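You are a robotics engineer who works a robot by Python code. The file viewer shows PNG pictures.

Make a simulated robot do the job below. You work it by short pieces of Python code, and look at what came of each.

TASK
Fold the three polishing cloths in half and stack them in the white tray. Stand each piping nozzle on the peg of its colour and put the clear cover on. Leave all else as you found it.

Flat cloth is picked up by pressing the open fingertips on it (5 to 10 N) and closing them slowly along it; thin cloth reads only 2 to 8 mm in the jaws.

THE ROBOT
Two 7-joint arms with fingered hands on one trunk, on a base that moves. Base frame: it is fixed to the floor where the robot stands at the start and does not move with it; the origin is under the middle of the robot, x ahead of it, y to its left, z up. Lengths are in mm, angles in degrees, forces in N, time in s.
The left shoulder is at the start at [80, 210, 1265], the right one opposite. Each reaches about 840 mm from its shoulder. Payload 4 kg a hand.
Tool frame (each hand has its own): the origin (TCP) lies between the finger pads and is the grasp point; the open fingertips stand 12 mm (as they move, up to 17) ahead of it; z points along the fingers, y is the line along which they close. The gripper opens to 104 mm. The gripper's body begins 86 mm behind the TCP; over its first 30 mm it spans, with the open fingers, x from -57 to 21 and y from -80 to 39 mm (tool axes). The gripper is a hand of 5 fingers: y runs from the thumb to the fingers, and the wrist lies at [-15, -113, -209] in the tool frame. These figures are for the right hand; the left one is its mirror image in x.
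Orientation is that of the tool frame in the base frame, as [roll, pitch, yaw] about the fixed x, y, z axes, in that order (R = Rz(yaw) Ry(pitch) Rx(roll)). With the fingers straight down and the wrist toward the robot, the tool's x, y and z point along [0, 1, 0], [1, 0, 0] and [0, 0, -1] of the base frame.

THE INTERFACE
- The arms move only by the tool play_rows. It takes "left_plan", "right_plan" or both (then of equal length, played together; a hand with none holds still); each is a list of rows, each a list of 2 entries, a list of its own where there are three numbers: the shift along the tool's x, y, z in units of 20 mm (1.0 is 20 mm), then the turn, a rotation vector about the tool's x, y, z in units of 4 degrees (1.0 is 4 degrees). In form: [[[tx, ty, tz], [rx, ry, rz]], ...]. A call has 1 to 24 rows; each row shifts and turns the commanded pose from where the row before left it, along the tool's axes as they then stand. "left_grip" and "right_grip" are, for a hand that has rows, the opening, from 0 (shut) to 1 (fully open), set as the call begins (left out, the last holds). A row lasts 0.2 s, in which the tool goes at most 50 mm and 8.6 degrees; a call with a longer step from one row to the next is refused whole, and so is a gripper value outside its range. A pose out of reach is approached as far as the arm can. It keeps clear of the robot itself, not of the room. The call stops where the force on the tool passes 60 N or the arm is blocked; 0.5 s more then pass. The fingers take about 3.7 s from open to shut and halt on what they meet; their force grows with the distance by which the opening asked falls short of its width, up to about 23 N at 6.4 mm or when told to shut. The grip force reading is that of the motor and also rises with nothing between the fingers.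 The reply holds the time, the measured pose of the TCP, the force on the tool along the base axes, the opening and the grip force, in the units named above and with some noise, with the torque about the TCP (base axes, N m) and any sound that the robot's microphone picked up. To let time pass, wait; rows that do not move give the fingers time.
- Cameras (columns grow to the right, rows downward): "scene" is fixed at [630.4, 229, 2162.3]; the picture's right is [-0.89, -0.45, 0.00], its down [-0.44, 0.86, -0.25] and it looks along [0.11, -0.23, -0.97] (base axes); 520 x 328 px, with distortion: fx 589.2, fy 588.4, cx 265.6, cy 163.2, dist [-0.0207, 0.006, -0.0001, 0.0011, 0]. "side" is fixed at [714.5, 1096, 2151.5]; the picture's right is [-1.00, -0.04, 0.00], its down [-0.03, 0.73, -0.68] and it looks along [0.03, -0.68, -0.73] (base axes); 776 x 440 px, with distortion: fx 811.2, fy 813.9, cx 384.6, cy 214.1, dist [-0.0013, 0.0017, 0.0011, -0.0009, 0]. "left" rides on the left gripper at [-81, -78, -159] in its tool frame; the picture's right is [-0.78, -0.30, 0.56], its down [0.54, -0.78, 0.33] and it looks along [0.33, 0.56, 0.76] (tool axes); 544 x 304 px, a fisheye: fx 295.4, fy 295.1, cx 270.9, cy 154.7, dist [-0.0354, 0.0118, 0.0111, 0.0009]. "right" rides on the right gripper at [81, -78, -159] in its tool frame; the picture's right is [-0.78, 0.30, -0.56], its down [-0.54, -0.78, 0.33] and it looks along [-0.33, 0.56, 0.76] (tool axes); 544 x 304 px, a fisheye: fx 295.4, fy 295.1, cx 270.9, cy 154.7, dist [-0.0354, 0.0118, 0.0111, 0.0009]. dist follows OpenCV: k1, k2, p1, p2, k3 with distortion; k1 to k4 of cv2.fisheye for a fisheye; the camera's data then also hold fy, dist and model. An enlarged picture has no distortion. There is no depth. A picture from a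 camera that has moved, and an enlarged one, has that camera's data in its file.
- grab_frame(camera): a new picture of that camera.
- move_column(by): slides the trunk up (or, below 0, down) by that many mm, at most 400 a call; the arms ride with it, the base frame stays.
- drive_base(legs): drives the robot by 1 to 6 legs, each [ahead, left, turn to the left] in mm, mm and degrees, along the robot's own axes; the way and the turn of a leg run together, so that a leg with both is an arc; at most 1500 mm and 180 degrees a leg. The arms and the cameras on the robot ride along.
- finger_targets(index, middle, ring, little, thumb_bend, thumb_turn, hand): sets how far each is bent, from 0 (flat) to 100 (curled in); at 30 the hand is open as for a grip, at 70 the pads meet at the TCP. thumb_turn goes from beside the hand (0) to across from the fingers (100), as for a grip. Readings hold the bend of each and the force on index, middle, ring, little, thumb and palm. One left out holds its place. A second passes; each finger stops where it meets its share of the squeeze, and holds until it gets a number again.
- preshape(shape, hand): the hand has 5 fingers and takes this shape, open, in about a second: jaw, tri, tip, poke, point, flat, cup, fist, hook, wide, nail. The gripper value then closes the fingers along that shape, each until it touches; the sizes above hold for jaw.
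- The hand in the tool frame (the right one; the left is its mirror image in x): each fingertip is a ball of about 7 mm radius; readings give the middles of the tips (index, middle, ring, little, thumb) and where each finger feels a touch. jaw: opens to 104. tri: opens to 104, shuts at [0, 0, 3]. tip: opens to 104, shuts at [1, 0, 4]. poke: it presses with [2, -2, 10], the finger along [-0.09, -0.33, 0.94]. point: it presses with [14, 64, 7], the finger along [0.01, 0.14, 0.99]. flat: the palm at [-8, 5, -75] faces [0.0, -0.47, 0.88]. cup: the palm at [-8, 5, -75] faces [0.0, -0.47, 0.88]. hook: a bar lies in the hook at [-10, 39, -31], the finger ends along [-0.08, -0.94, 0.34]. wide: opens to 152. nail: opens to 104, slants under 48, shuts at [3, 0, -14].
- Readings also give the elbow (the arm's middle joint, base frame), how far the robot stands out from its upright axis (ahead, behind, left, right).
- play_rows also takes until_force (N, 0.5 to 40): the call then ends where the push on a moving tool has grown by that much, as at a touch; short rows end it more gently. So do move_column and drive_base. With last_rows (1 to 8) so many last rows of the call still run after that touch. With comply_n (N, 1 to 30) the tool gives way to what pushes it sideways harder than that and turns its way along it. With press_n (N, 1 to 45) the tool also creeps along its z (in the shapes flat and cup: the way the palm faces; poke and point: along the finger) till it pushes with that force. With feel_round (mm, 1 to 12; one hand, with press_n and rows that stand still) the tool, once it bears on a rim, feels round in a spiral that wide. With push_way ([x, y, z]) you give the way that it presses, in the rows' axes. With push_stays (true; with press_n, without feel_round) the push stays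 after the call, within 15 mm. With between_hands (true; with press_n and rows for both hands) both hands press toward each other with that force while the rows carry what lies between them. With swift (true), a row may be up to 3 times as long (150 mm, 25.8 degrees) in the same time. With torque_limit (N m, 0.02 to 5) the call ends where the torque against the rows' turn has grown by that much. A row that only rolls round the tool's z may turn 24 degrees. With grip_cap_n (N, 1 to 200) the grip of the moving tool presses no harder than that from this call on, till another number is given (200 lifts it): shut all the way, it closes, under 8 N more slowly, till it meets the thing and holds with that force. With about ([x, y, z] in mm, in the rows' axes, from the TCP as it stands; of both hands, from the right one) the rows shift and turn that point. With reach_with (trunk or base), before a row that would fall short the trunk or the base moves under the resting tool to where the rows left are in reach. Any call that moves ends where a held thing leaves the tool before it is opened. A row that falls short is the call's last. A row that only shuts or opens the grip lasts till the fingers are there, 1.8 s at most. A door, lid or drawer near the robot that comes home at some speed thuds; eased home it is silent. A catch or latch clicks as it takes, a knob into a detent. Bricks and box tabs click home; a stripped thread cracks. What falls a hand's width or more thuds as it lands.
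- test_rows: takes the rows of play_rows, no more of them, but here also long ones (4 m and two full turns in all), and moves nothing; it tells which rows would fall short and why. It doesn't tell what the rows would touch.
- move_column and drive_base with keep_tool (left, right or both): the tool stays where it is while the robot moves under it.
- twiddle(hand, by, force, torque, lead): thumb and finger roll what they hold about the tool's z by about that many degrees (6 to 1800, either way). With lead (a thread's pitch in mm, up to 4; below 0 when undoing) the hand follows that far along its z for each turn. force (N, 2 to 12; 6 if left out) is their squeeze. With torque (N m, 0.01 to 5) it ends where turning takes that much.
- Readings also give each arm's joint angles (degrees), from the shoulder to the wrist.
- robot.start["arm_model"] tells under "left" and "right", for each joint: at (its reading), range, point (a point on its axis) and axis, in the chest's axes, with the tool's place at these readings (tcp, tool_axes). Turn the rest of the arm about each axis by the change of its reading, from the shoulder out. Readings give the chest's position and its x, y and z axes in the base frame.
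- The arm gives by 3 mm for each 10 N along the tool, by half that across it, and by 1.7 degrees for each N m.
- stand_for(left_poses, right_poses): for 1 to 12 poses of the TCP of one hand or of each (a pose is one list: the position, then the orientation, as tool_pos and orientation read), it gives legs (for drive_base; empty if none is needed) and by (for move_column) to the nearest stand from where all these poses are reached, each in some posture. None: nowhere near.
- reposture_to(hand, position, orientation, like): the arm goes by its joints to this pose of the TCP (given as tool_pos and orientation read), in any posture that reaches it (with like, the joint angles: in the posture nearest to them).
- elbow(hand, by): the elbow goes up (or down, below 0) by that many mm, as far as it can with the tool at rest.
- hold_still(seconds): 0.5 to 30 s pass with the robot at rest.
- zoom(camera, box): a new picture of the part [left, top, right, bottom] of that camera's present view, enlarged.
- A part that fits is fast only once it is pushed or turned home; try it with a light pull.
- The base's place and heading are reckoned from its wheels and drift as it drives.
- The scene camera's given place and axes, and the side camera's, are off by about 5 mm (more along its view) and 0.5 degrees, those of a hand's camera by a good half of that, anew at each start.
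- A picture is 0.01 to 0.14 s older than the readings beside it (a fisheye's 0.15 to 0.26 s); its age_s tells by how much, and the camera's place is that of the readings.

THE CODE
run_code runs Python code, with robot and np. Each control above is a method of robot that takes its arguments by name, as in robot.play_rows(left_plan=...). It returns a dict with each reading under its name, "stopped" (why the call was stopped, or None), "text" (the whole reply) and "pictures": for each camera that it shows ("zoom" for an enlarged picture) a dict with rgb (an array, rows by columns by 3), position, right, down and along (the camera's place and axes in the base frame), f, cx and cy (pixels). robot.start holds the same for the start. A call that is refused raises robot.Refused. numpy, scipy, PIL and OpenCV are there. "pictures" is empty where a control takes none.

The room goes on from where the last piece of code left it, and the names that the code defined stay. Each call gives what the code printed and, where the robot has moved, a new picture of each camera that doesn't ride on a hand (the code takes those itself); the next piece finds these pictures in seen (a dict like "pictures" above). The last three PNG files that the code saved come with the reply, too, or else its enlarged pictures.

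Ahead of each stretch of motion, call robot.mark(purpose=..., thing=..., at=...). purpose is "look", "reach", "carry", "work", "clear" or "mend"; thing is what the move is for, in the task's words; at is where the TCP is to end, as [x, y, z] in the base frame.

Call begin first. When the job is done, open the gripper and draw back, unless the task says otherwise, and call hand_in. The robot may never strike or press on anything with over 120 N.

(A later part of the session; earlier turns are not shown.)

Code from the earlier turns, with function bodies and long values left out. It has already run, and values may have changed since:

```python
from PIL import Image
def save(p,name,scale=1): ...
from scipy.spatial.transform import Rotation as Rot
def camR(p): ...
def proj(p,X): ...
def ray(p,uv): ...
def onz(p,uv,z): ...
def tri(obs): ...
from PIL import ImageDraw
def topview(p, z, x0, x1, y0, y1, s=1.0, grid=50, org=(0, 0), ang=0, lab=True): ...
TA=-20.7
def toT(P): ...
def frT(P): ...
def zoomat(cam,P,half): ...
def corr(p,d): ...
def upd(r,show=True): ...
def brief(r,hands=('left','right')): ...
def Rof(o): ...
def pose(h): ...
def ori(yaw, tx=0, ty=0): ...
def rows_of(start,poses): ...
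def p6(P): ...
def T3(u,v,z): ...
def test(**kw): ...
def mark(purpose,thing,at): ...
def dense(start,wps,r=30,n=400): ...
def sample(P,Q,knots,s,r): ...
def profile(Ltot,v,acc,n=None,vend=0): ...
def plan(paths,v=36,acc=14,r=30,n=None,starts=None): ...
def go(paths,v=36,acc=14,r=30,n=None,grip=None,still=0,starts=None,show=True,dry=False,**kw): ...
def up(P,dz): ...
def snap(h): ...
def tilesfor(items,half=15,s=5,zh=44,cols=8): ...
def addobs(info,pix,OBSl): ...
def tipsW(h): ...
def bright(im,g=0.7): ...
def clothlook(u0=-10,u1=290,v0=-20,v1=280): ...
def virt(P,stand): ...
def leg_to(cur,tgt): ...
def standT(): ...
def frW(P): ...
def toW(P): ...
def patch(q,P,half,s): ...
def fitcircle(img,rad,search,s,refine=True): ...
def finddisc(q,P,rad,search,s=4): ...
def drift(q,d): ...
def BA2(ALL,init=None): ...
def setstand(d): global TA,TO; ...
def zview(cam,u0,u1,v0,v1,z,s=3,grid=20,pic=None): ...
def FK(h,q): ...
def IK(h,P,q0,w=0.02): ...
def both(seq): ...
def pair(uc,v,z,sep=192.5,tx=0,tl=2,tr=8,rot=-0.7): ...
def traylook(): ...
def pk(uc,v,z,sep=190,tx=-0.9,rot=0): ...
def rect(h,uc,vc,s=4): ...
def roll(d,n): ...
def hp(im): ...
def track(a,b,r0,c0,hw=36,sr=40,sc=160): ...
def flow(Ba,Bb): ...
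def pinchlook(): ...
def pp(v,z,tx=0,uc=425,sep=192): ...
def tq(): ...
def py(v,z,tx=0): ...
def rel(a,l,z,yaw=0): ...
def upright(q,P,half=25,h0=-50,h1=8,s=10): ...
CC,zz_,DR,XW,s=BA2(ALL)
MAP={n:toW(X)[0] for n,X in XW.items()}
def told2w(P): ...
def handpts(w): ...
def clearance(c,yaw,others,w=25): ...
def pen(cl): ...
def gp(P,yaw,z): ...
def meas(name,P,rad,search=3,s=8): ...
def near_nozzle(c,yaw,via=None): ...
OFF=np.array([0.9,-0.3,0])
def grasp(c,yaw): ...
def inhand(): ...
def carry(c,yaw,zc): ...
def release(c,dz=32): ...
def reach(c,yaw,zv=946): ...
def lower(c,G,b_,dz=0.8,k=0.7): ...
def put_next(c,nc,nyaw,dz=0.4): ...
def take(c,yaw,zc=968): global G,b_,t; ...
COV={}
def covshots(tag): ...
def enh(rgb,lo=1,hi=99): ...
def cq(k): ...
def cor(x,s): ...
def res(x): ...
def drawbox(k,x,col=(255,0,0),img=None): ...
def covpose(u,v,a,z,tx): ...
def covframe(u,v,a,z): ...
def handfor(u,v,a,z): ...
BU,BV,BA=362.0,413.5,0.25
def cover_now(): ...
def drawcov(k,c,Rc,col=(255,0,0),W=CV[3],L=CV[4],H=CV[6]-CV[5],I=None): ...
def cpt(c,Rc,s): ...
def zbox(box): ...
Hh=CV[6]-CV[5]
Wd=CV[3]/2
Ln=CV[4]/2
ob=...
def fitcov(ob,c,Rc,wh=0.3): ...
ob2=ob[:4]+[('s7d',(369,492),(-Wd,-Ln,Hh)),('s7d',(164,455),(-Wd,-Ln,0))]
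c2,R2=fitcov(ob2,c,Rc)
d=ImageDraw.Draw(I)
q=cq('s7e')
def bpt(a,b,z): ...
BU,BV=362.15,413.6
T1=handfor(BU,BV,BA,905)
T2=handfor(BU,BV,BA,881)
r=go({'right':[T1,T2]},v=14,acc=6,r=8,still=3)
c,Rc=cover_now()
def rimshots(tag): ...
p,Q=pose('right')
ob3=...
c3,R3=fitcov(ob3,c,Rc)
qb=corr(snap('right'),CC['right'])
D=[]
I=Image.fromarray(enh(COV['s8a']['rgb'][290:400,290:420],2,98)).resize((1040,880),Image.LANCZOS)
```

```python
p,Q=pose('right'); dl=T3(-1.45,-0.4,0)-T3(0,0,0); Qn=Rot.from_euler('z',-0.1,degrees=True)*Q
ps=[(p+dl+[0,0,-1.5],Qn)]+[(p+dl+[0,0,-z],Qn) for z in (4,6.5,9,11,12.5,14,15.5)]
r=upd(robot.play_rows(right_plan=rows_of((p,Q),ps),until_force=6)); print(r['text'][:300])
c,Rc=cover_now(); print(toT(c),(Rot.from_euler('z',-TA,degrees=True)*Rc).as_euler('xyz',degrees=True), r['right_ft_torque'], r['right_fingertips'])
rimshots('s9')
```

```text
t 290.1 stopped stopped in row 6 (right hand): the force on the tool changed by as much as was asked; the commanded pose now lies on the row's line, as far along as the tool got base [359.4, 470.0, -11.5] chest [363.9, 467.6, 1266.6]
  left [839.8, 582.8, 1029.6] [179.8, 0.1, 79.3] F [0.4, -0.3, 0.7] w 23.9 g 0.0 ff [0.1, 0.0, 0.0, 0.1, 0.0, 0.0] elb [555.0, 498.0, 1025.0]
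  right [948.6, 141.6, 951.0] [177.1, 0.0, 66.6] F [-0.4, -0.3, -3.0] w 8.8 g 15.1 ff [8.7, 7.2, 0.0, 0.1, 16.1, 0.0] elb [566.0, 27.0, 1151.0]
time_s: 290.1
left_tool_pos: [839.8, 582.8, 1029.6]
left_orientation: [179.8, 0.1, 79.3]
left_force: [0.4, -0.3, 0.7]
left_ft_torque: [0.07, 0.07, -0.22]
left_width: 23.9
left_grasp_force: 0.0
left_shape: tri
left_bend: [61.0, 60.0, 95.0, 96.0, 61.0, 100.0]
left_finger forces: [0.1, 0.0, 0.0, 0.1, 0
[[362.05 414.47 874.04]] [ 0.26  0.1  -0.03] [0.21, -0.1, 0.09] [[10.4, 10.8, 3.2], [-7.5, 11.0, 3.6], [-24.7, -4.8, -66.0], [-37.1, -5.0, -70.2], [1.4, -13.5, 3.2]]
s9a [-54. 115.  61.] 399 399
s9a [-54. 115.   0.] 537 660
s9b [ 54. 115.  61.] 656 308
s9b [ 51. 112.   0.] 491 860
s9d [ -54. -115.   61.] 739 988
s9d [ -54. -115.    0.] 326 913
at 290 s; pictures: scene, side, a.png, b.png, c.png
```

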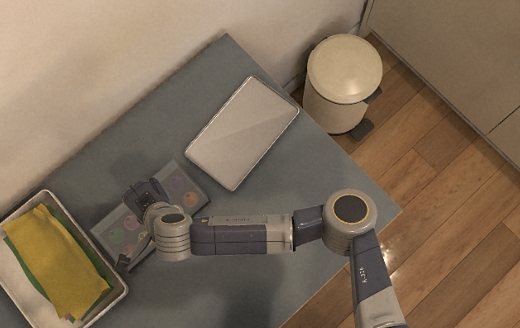

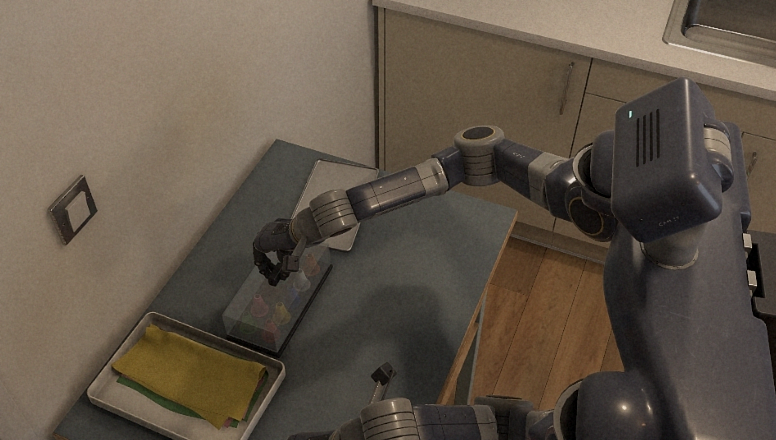

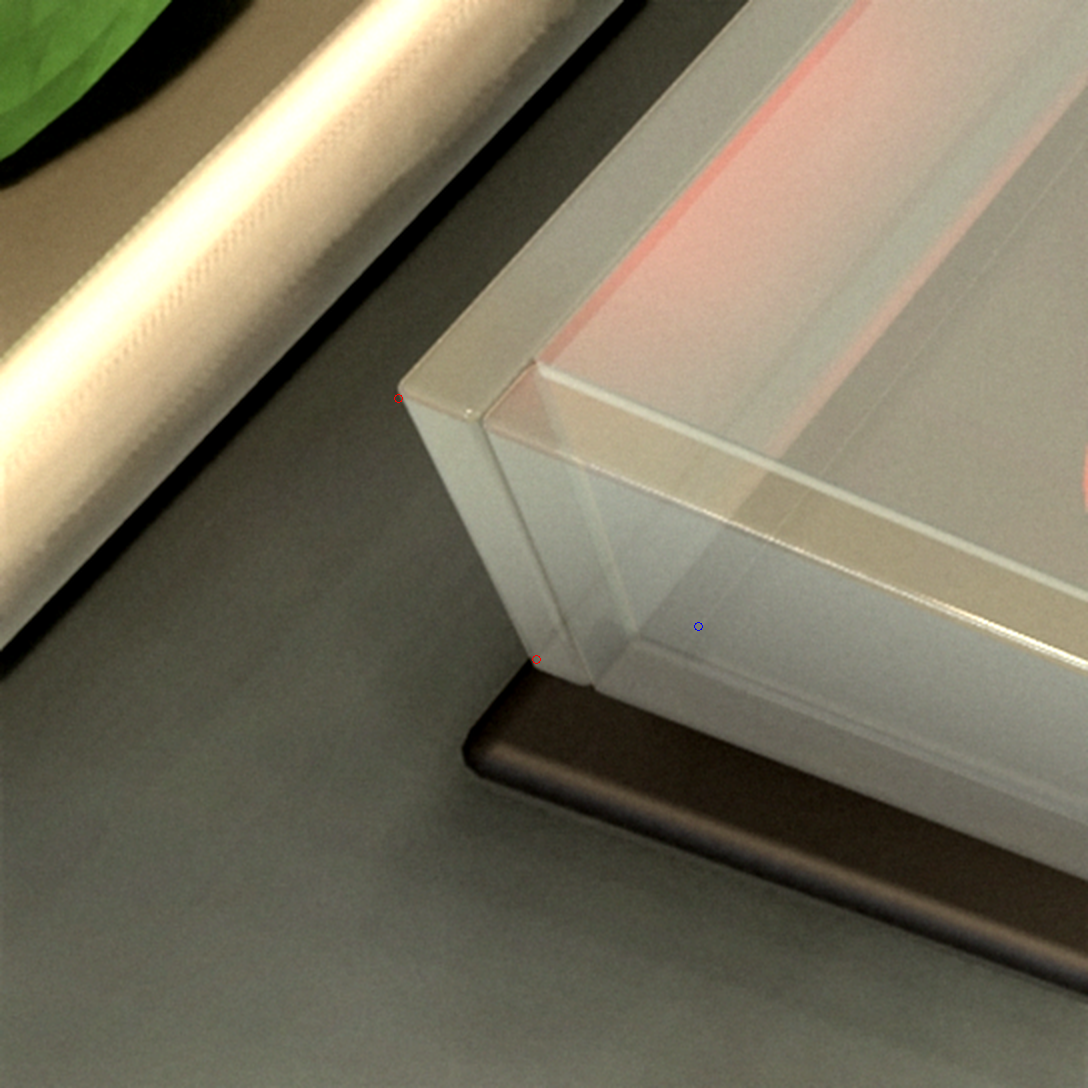

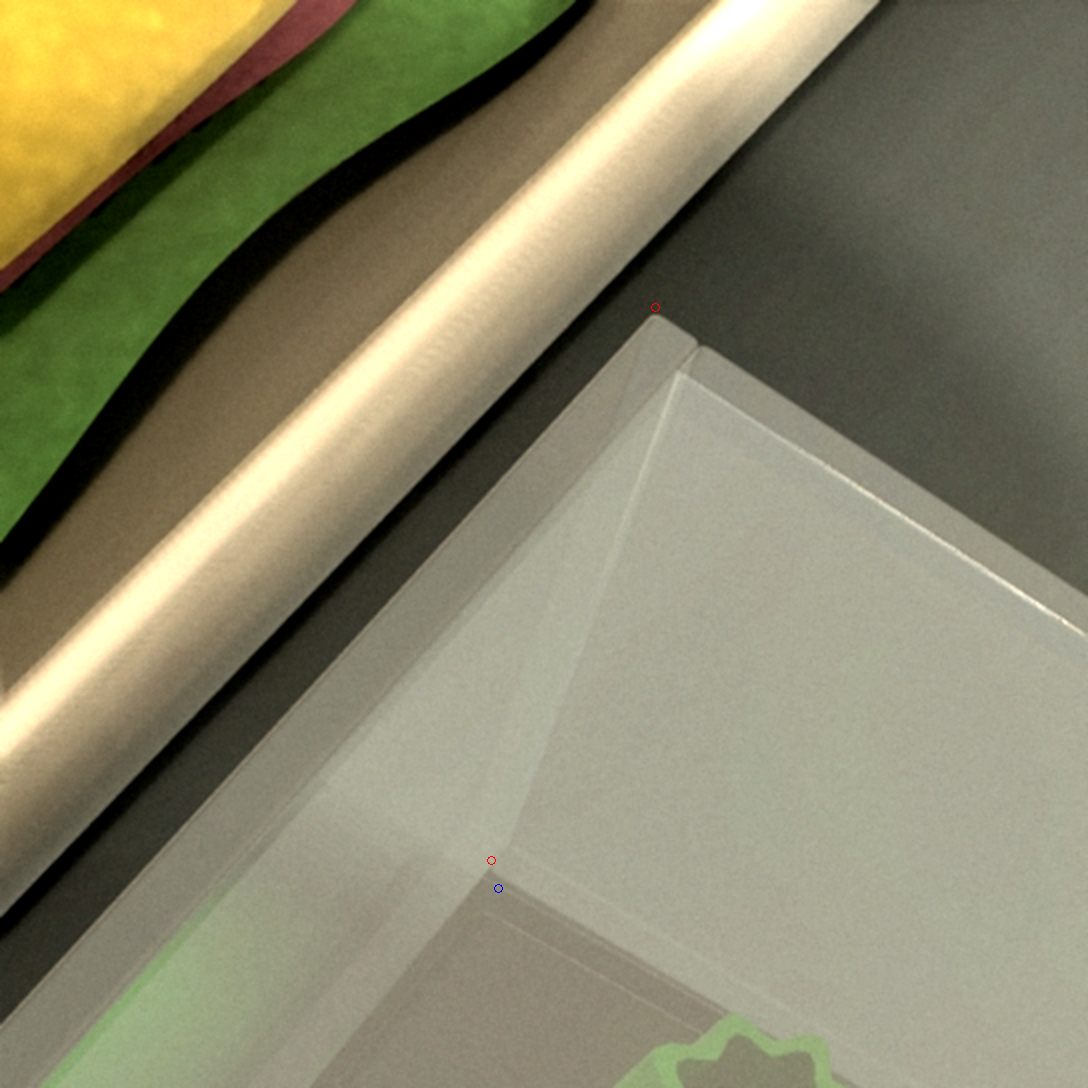

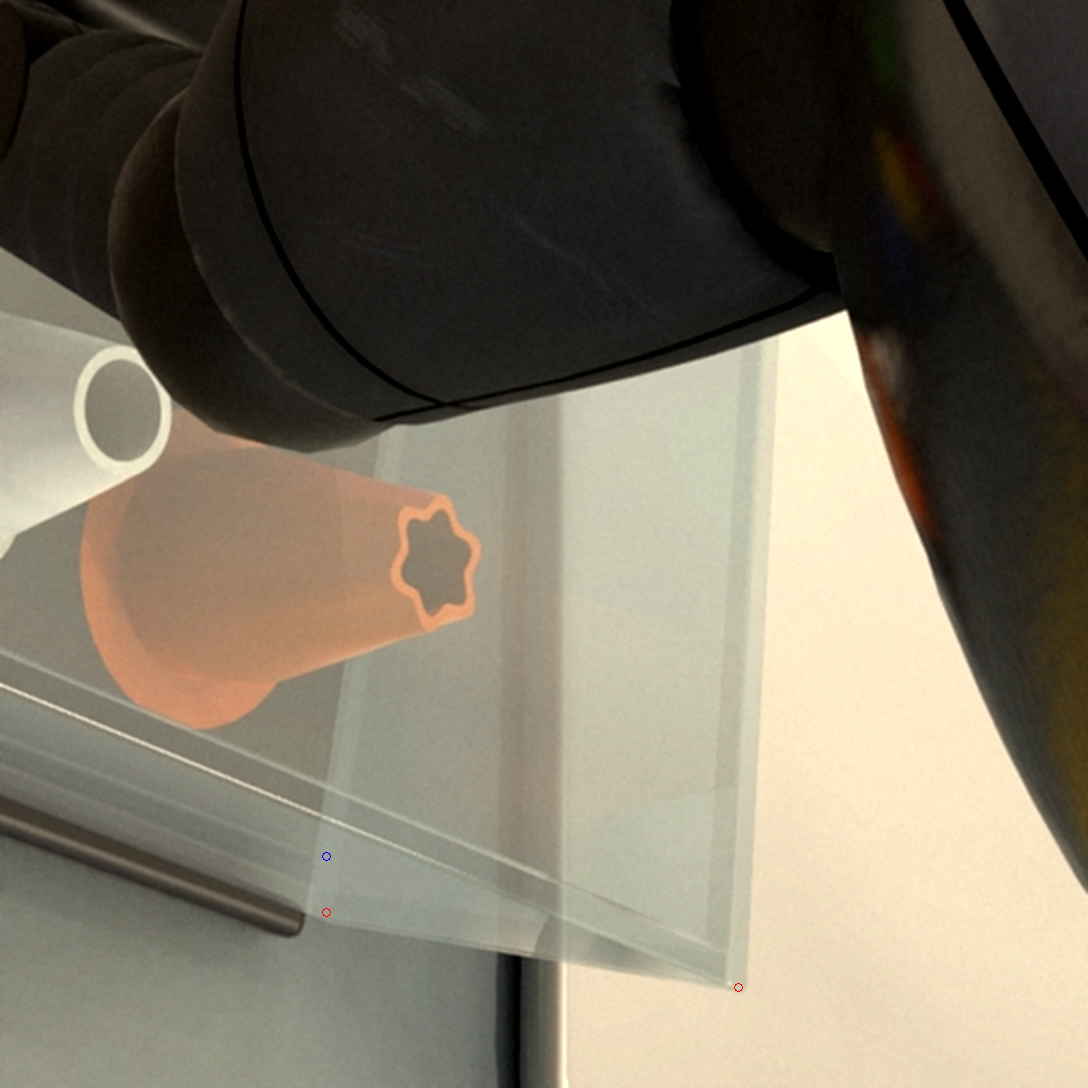

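```python
X,e=tri([(cq('s2bdnear'),(301,353)),(cq('s7d'),(20,443)),(cq('s8d'),(131,468))]); print('base FR top',toT(X),e)
X,e=tri([(cq('s2bdnear'),(266,317)),(cq('s7d'),(25,411))]); print('platform FR top',toT(X),e)
X,e=tri([(cq('s1fl'),(183,451)),(cq('s7e'),(232,250))]); print('base BL top',toT(X),e)
X,e=tri([(cq('s1fl'),(203,464)),(cq('s7e'),(260,289))]); print('platform BL top',toT(X),e)
rimshots('s10')
print(COV['s10a']['position'],COV['s9a']['position'])
```

```text
base FR top [[306.9  295.16 866.23]] [0.2, 0.5, 0.3]
platform FR top [[313.81 302.   875.03]] [0.2, 0.2]
base BL top [[416.47 531.42 868.17]] [0.2, 0.2]
platform BL top [[411.21 525.27 873.72]] [0.1, 0.1]
s10a [-54. 115.  61.] 399 399
s10a [-54. 115.   0.] 537 660
s10b [ 54. 115.  61.] 656 308
s10b [ 51. 112.   0.] 491 860
s10d [ -54. -115.   61.] 739 988
s10d [ -54. -115.    0.] 326 913
[ 901.8  249.7 1106.2] [ 901.8  249.7 1106.2]
at 290 s; pictures: a.png, b.png, c.png
```

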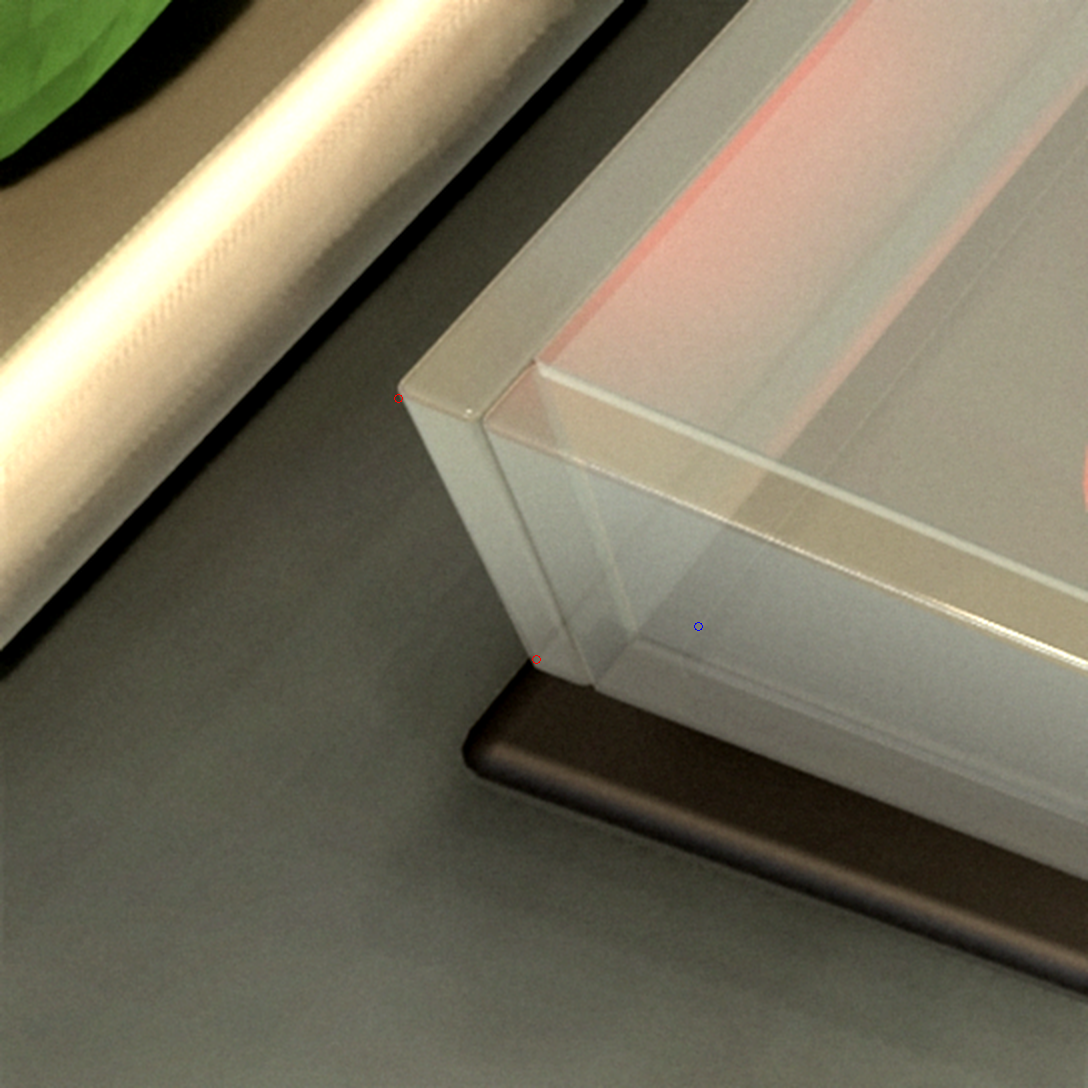

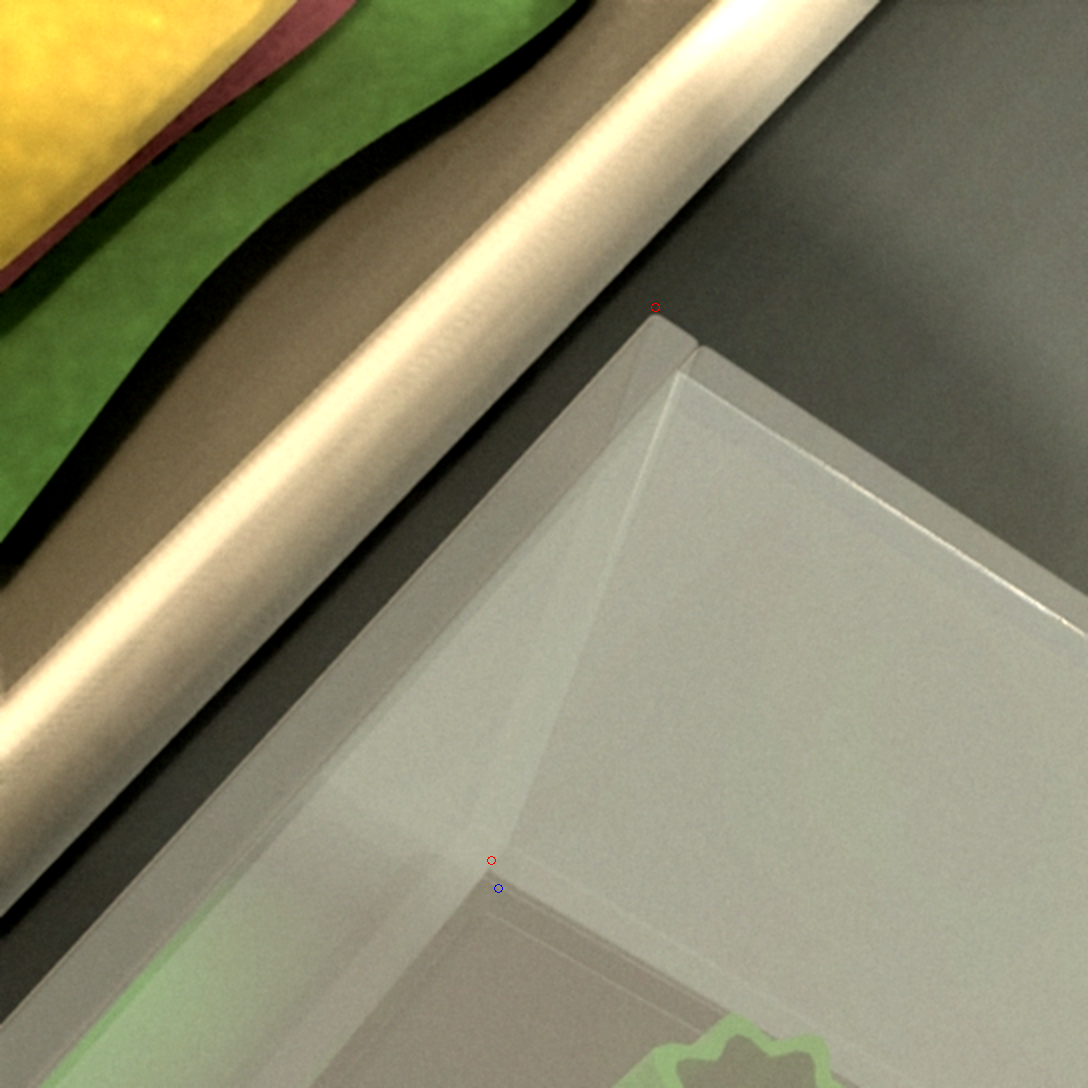

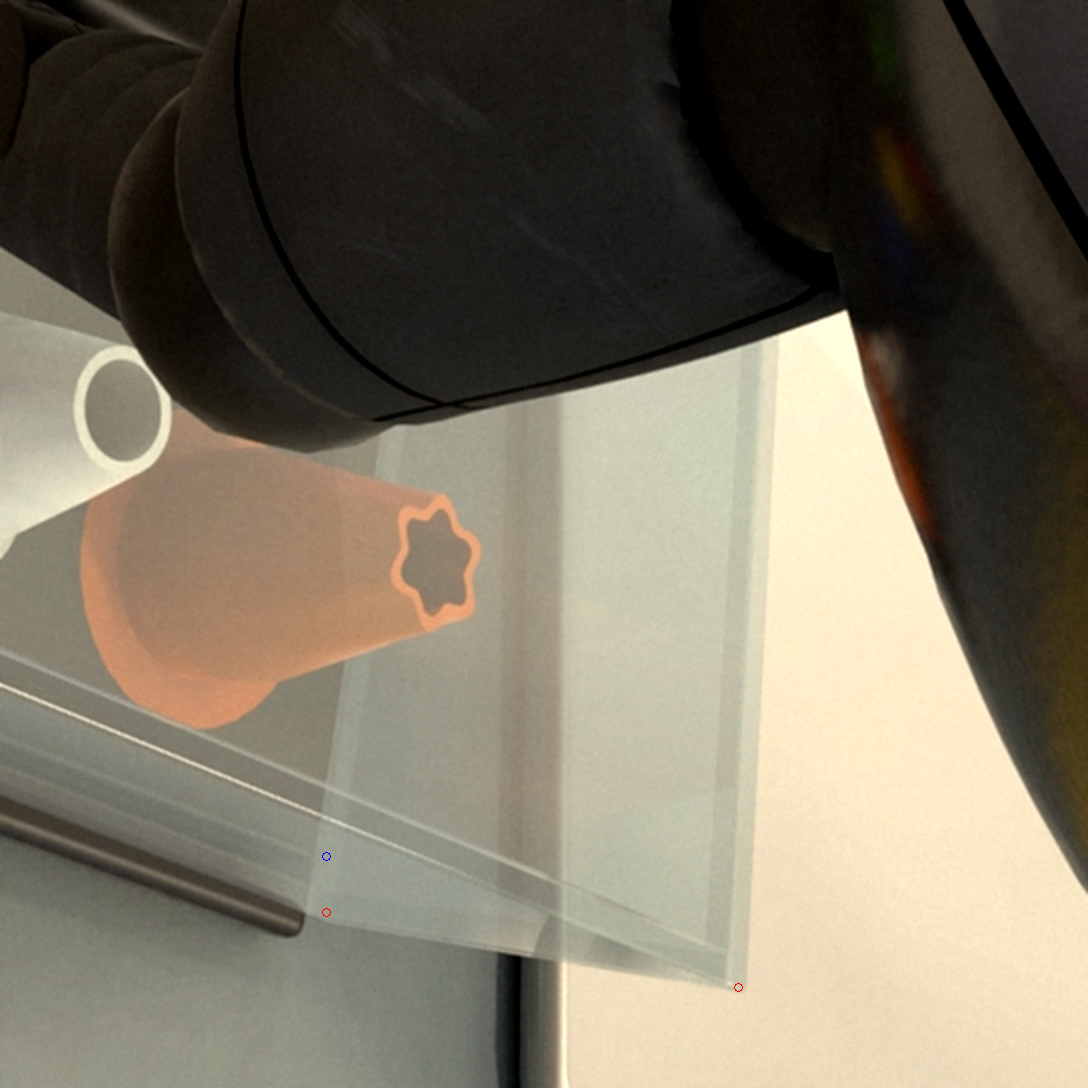

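```python
h=lambda x,y:((x-.5)/2,(y-.5)/2)
ob4=[('s10a',h(396,390),(-Wd,Ln,Hh)),('s10a',h(533,666),(-Wd,Ln,0)),('s10b',h(655,312),(Wd,Ln,Hh)),('s10b',h(488,870),(Wd-2.7,Ln-3,0)),('s10d',h(746,992),(-Wd,-Ln,Hh)),('s10d',h(328,921),(-Wd,-Ln,0))]
c,Rc=cover_now(); c4,R4=fitcov(ob4,c,Rc); print('cover',toT(c4),(Rot.from_euler('z',-TA,degrees=True)*R4).as_euler('xyz',degrees=True))
for s in [(-1,1),(1,1),(-1,-1),(1,-1)]: print(s,toT(c4+R4.apply([s[0]*(Wd-2.8),s[1]*(Ln-3),0]))[0].round(2))
for k,uv in [('s10a',(676,650)),('s10b',(486,912))]:
    print(k,toT(onz(cq(k),h(*uv),875)[0])[0].round(2))
qb=corr(snap('right'),CC['right']); A=[];B=[];D=[]
for cn in ['red','green','pink','yellow','blue','white','orange']:
    P=T3(*(MAP['p_'+cn]+OFF)[:2],876.3); uv=proj(qb,P)[0]
    q=corr(zoomat('right',P,34),CC['right']) if uv[1]<290 else corr(zbox([int(uv[0])-70,264,int(uv[0])+70,304]),CC['right'])
    X,rr,ii=finddisc(q,P,17.1,3,s=6); print(cn,toT(X)[0][:2]-(MAP['p_'+cn]+OFF)[:2],rr); D.append(ii); A.append((MAP['p_'+cn]+OFF)[:2]); B.append(toT(X)[0][:2])
save(np.hstack(D),'/tmp/a.png',1)
print('disc centre of map',np.mean([(MAP[k]+OFF)[:2] for k in MAP if k.startswith('p_')],0))
I=Image.fromarray(enh(COV['s10d']['rgb'][370:490,60:200],2,98)).resize((1120,960),Image.LANCZOS); I.save('/tmp/b.png')
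```

```text
shift at handle [0.09 0.08 0.09] rot [-0.11  0.55 -0.1 ] [0.05 0.14 0.06 0.05 0.17 0.19]
cover [[361.44 414.41 874.13]] [ 0.15  0.66 -0.13]
(-1, 1) [310.87 526.88 875.01]
(1, 1) [412.51 526.66 873.85]
(-1, -1) [310.37 302.16 874.42]
(1, -1) [412.01 301.94 873.25]
s10a [311.22 524.91 875.  ]
s10b [408.87 524.87 875.  ]
red [-0.85 -0.03] 17.1
green [-1.13 -0.14] 17.442
pink [-1.14  0.4 ] 17.442
yellow [-0.86  0.51] 17.1
blue [-0.75  0.77] 17.442
white [-0.66  1.35] 17.442
orange [-1.47  1.99] 16.758000000000003
disc centre of map [361.52 413.66]
at 290 s; pictures: a.png, b.png
```

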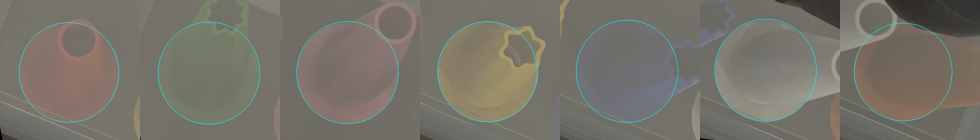

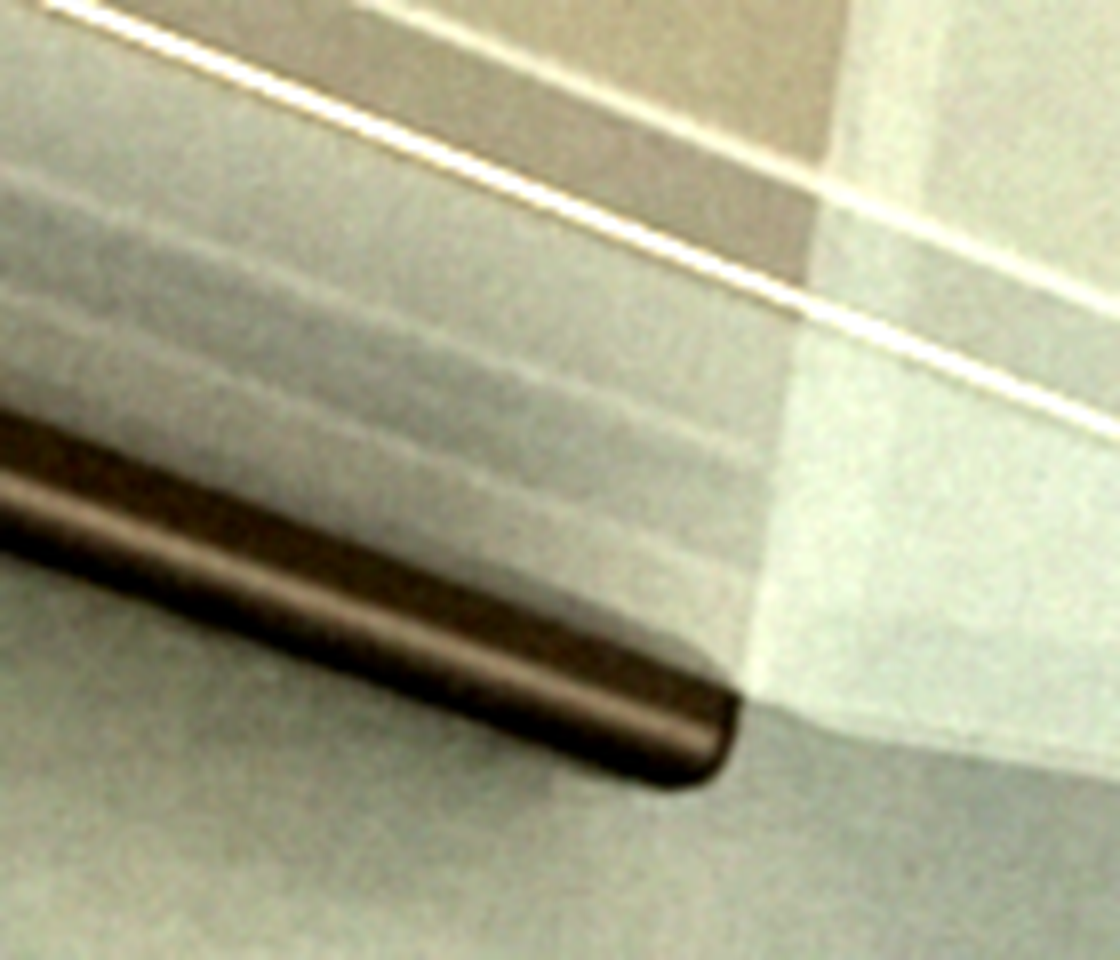

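```python
r=upd(robot.hold_still(seconds=0.5)); print(r.get('right_mean force'),r['right_ft_torque'])
c,Rc=cover_now(); print(toT(c),(Rot.from_euler('z',-TA,degrees=True)*Rc).as_euler('xyz',degrees=True))
rimshots('s11')
I=Image.fromarray(enh(COV['s11d']['rgb'][370:490,60:200],2,98)).resize((1120,960),Image.LANCZOS); I.save('/tmp/c.png')
```

```text
t 290.6 stopped None base [359.4, 470.1, -11.5] chest [363.5, 467.7, 1266.7]
  left [839.4, 582.9, 1029.9] [179.8, 0.1, 79.3] F [0.3, -1.1, 0.7] w 23.9 g 0.0 ff [0.0, 0.0, 0.0, 0.0, 0.1, 0.0] elb [555.0, 498.0, 1025.0]
  right [947.7, 141.3, 951.9] [177.0, 0.0, 66.6] F [0.6, -0.4, -3.0] w 8.8 g 15.5 ff [8.8, 7.1, 0.0, 0.1, 16.1, 0.0] elb [565.0, 27.0, 1151.0]
[0.05, -0.57, -2.93] [0.17, 0.01, 0.06]
[[361.46 413.85 874.94]] [ 0.26  0.   -0.03]
s11a [-54. 115.  61.] 400 398
s11a [-54. 115.   0.] 538 659
s11b [ 54. 115.  61.] 655 308
s11b [ 51. 112.   0.] 491 861
s11d [ -54. -115.   61.] 737 986
s11d [ -54. -115.    0.] 326 911
at 291 s; pictures: scene, side, a.png, b.png, c.png
```

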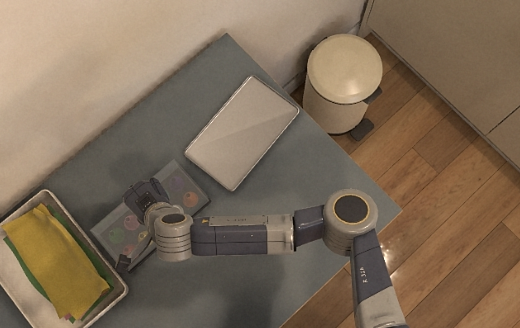

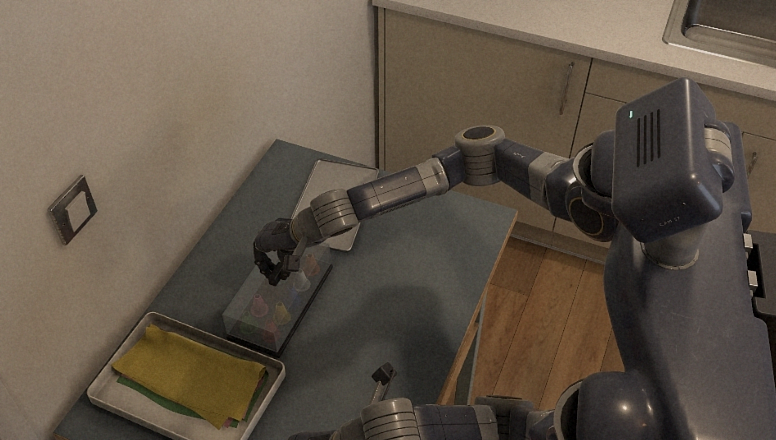

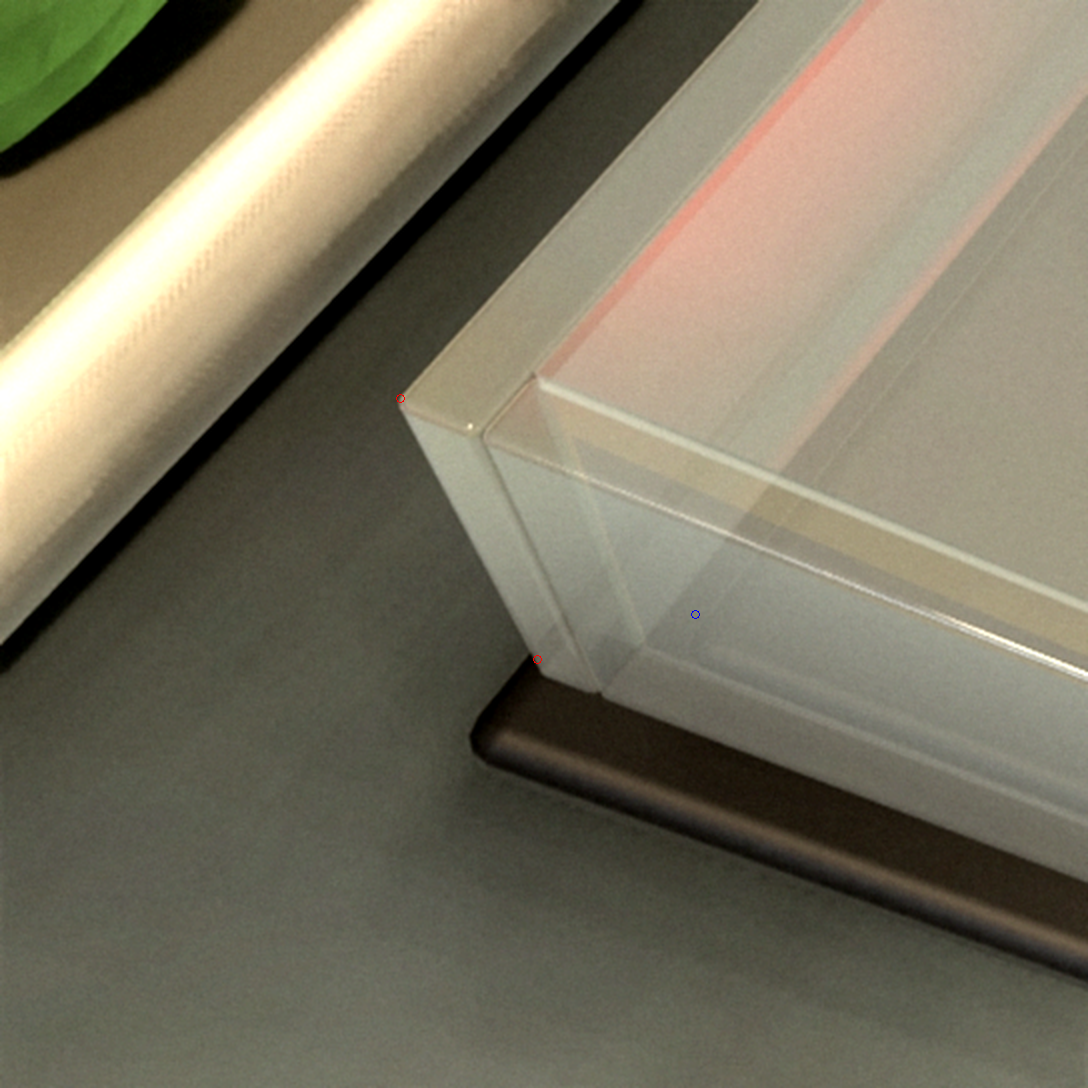

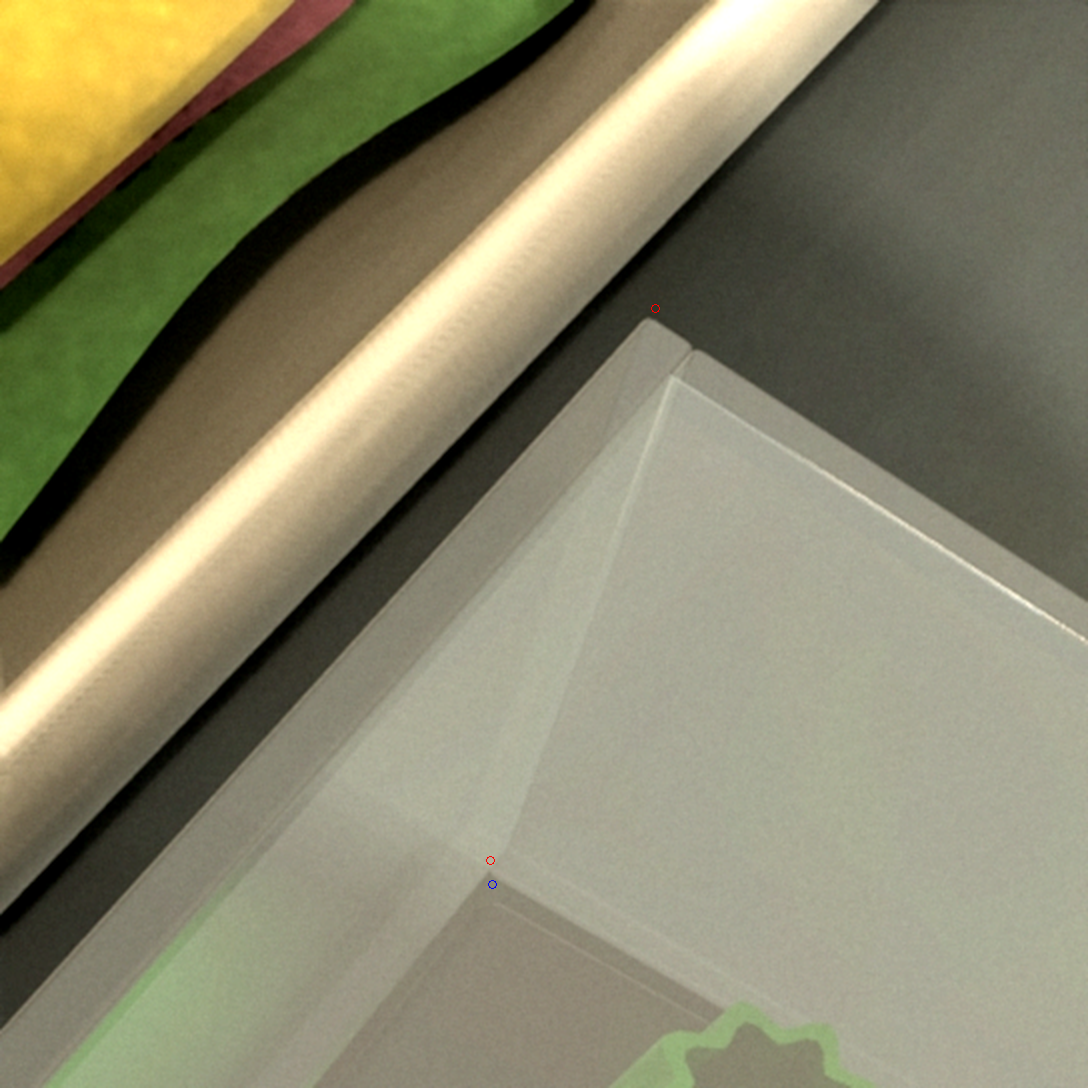

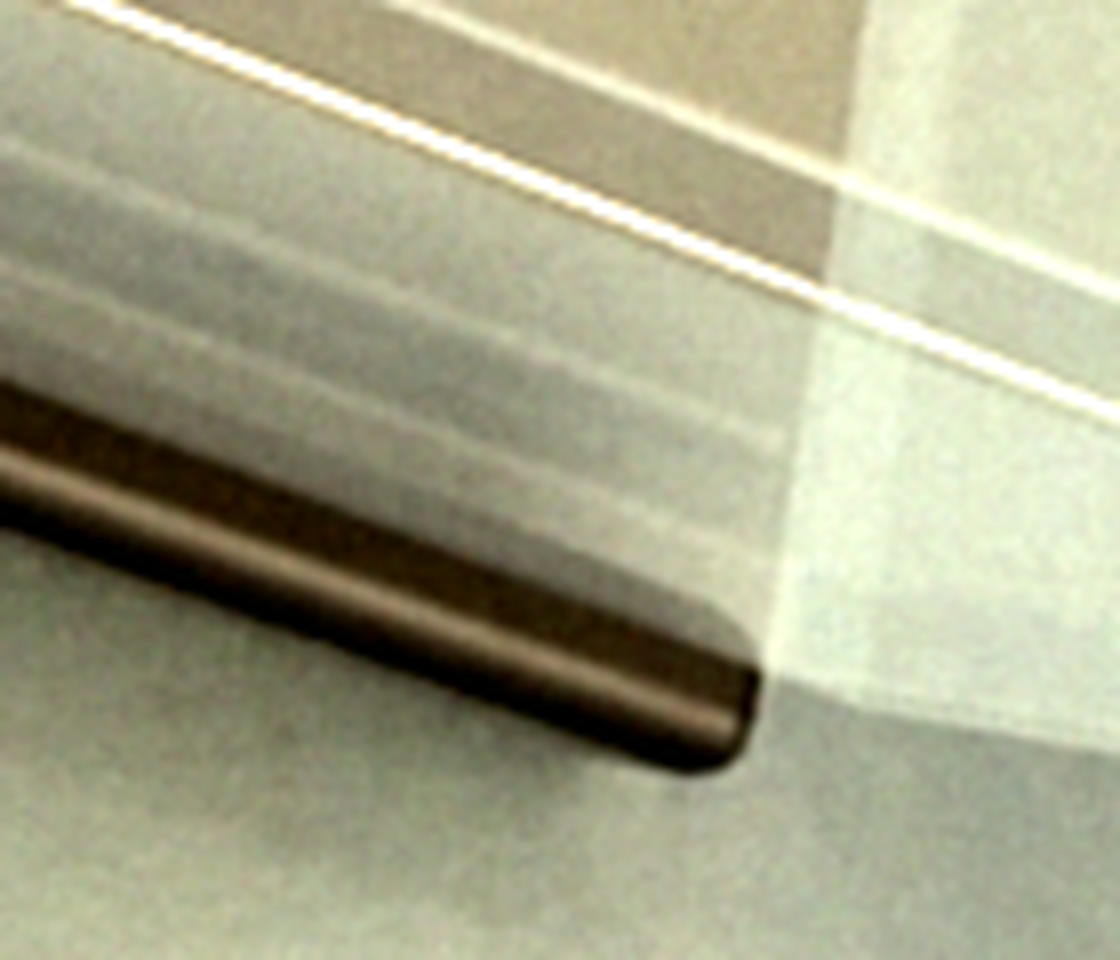

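```python
p,Q=pose('right'); dl=T3(0.25,-0.2,0)-T3(0,0,0); Qn=Rot.from_euler('z',0.42,degrees=True)*Q
ps=[(p+dl,Qn)]+[(p+dl+[0,0,-z],Qn) for z in (0.7,2,3.5,5,6.5,8,9.5,11,12)]
r=upd(robot.play_rows(right_plan=rows_of((p,Q),ps),until_force=8)); print([l for l in r['text'].split('\n') if 'sound' in l.lower() or 'click' in l.lower()])
c,Rc=cover_now(); print(toT(c),(Rot.from_euler('z',-TA,degrees=True)*Rc).as_euler('xyz',degrees=True), r['right_ft_torque'], r['right_fingertips'])
rimshots('s12')
```

```text
t 293.4 stopped stopped in row 10 (right hand): the force on the tool changed by as much as was asked; the commanded pose now lies on the row's line, as far along as the tool got base [359.4, 470.1, -11.5] chest [363.0, 468.0, 1266.7]
  left [839.2, 583.0, 1029.9] [179.8, 0.1, 79.3] F [0.1, -1.0, 0.6] w 23.9 g 0.0 ff [0.0, 0.0, 0.1, 0.1, 0.0, 0.0] elb [555.0, 498.0, 1025.0]
  right [947.6, 141.1, 944.9] [177.1, -0.1, 67.1] F [0.0, 0.1, 1.1] w 9.0 g 14.6 ff [9.1, 6.7, 0.0, 0.0, 16.2, 0.1] elb [563.0, 28.0, 1147.0]
[]
[[361.3  413.74 867.94]] [0.36 0.1  0.47] [0.06, 0.21, 0.19] [[10.4, 10.8, 3.2], [-8.2, 11.0, 3.6], [-24.7, -4.8, -66.0], [-37.1, -5.0, -70.2], [1.4, -13.5, 3.2]]
s12a [-54. 115.  61.] 415 395
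s12a [-54. 115.   0.] 551 656
s12b [ 54. 115.  61.] 653 305
s12b [ 51. 112.   0.] 488 859
s12d [ -54. -115.   61.] 736 988
s12d [ -54. -115.    0.] 324 913
at 293 s; pictures: scene, side, a.png, b.png, c.png
```

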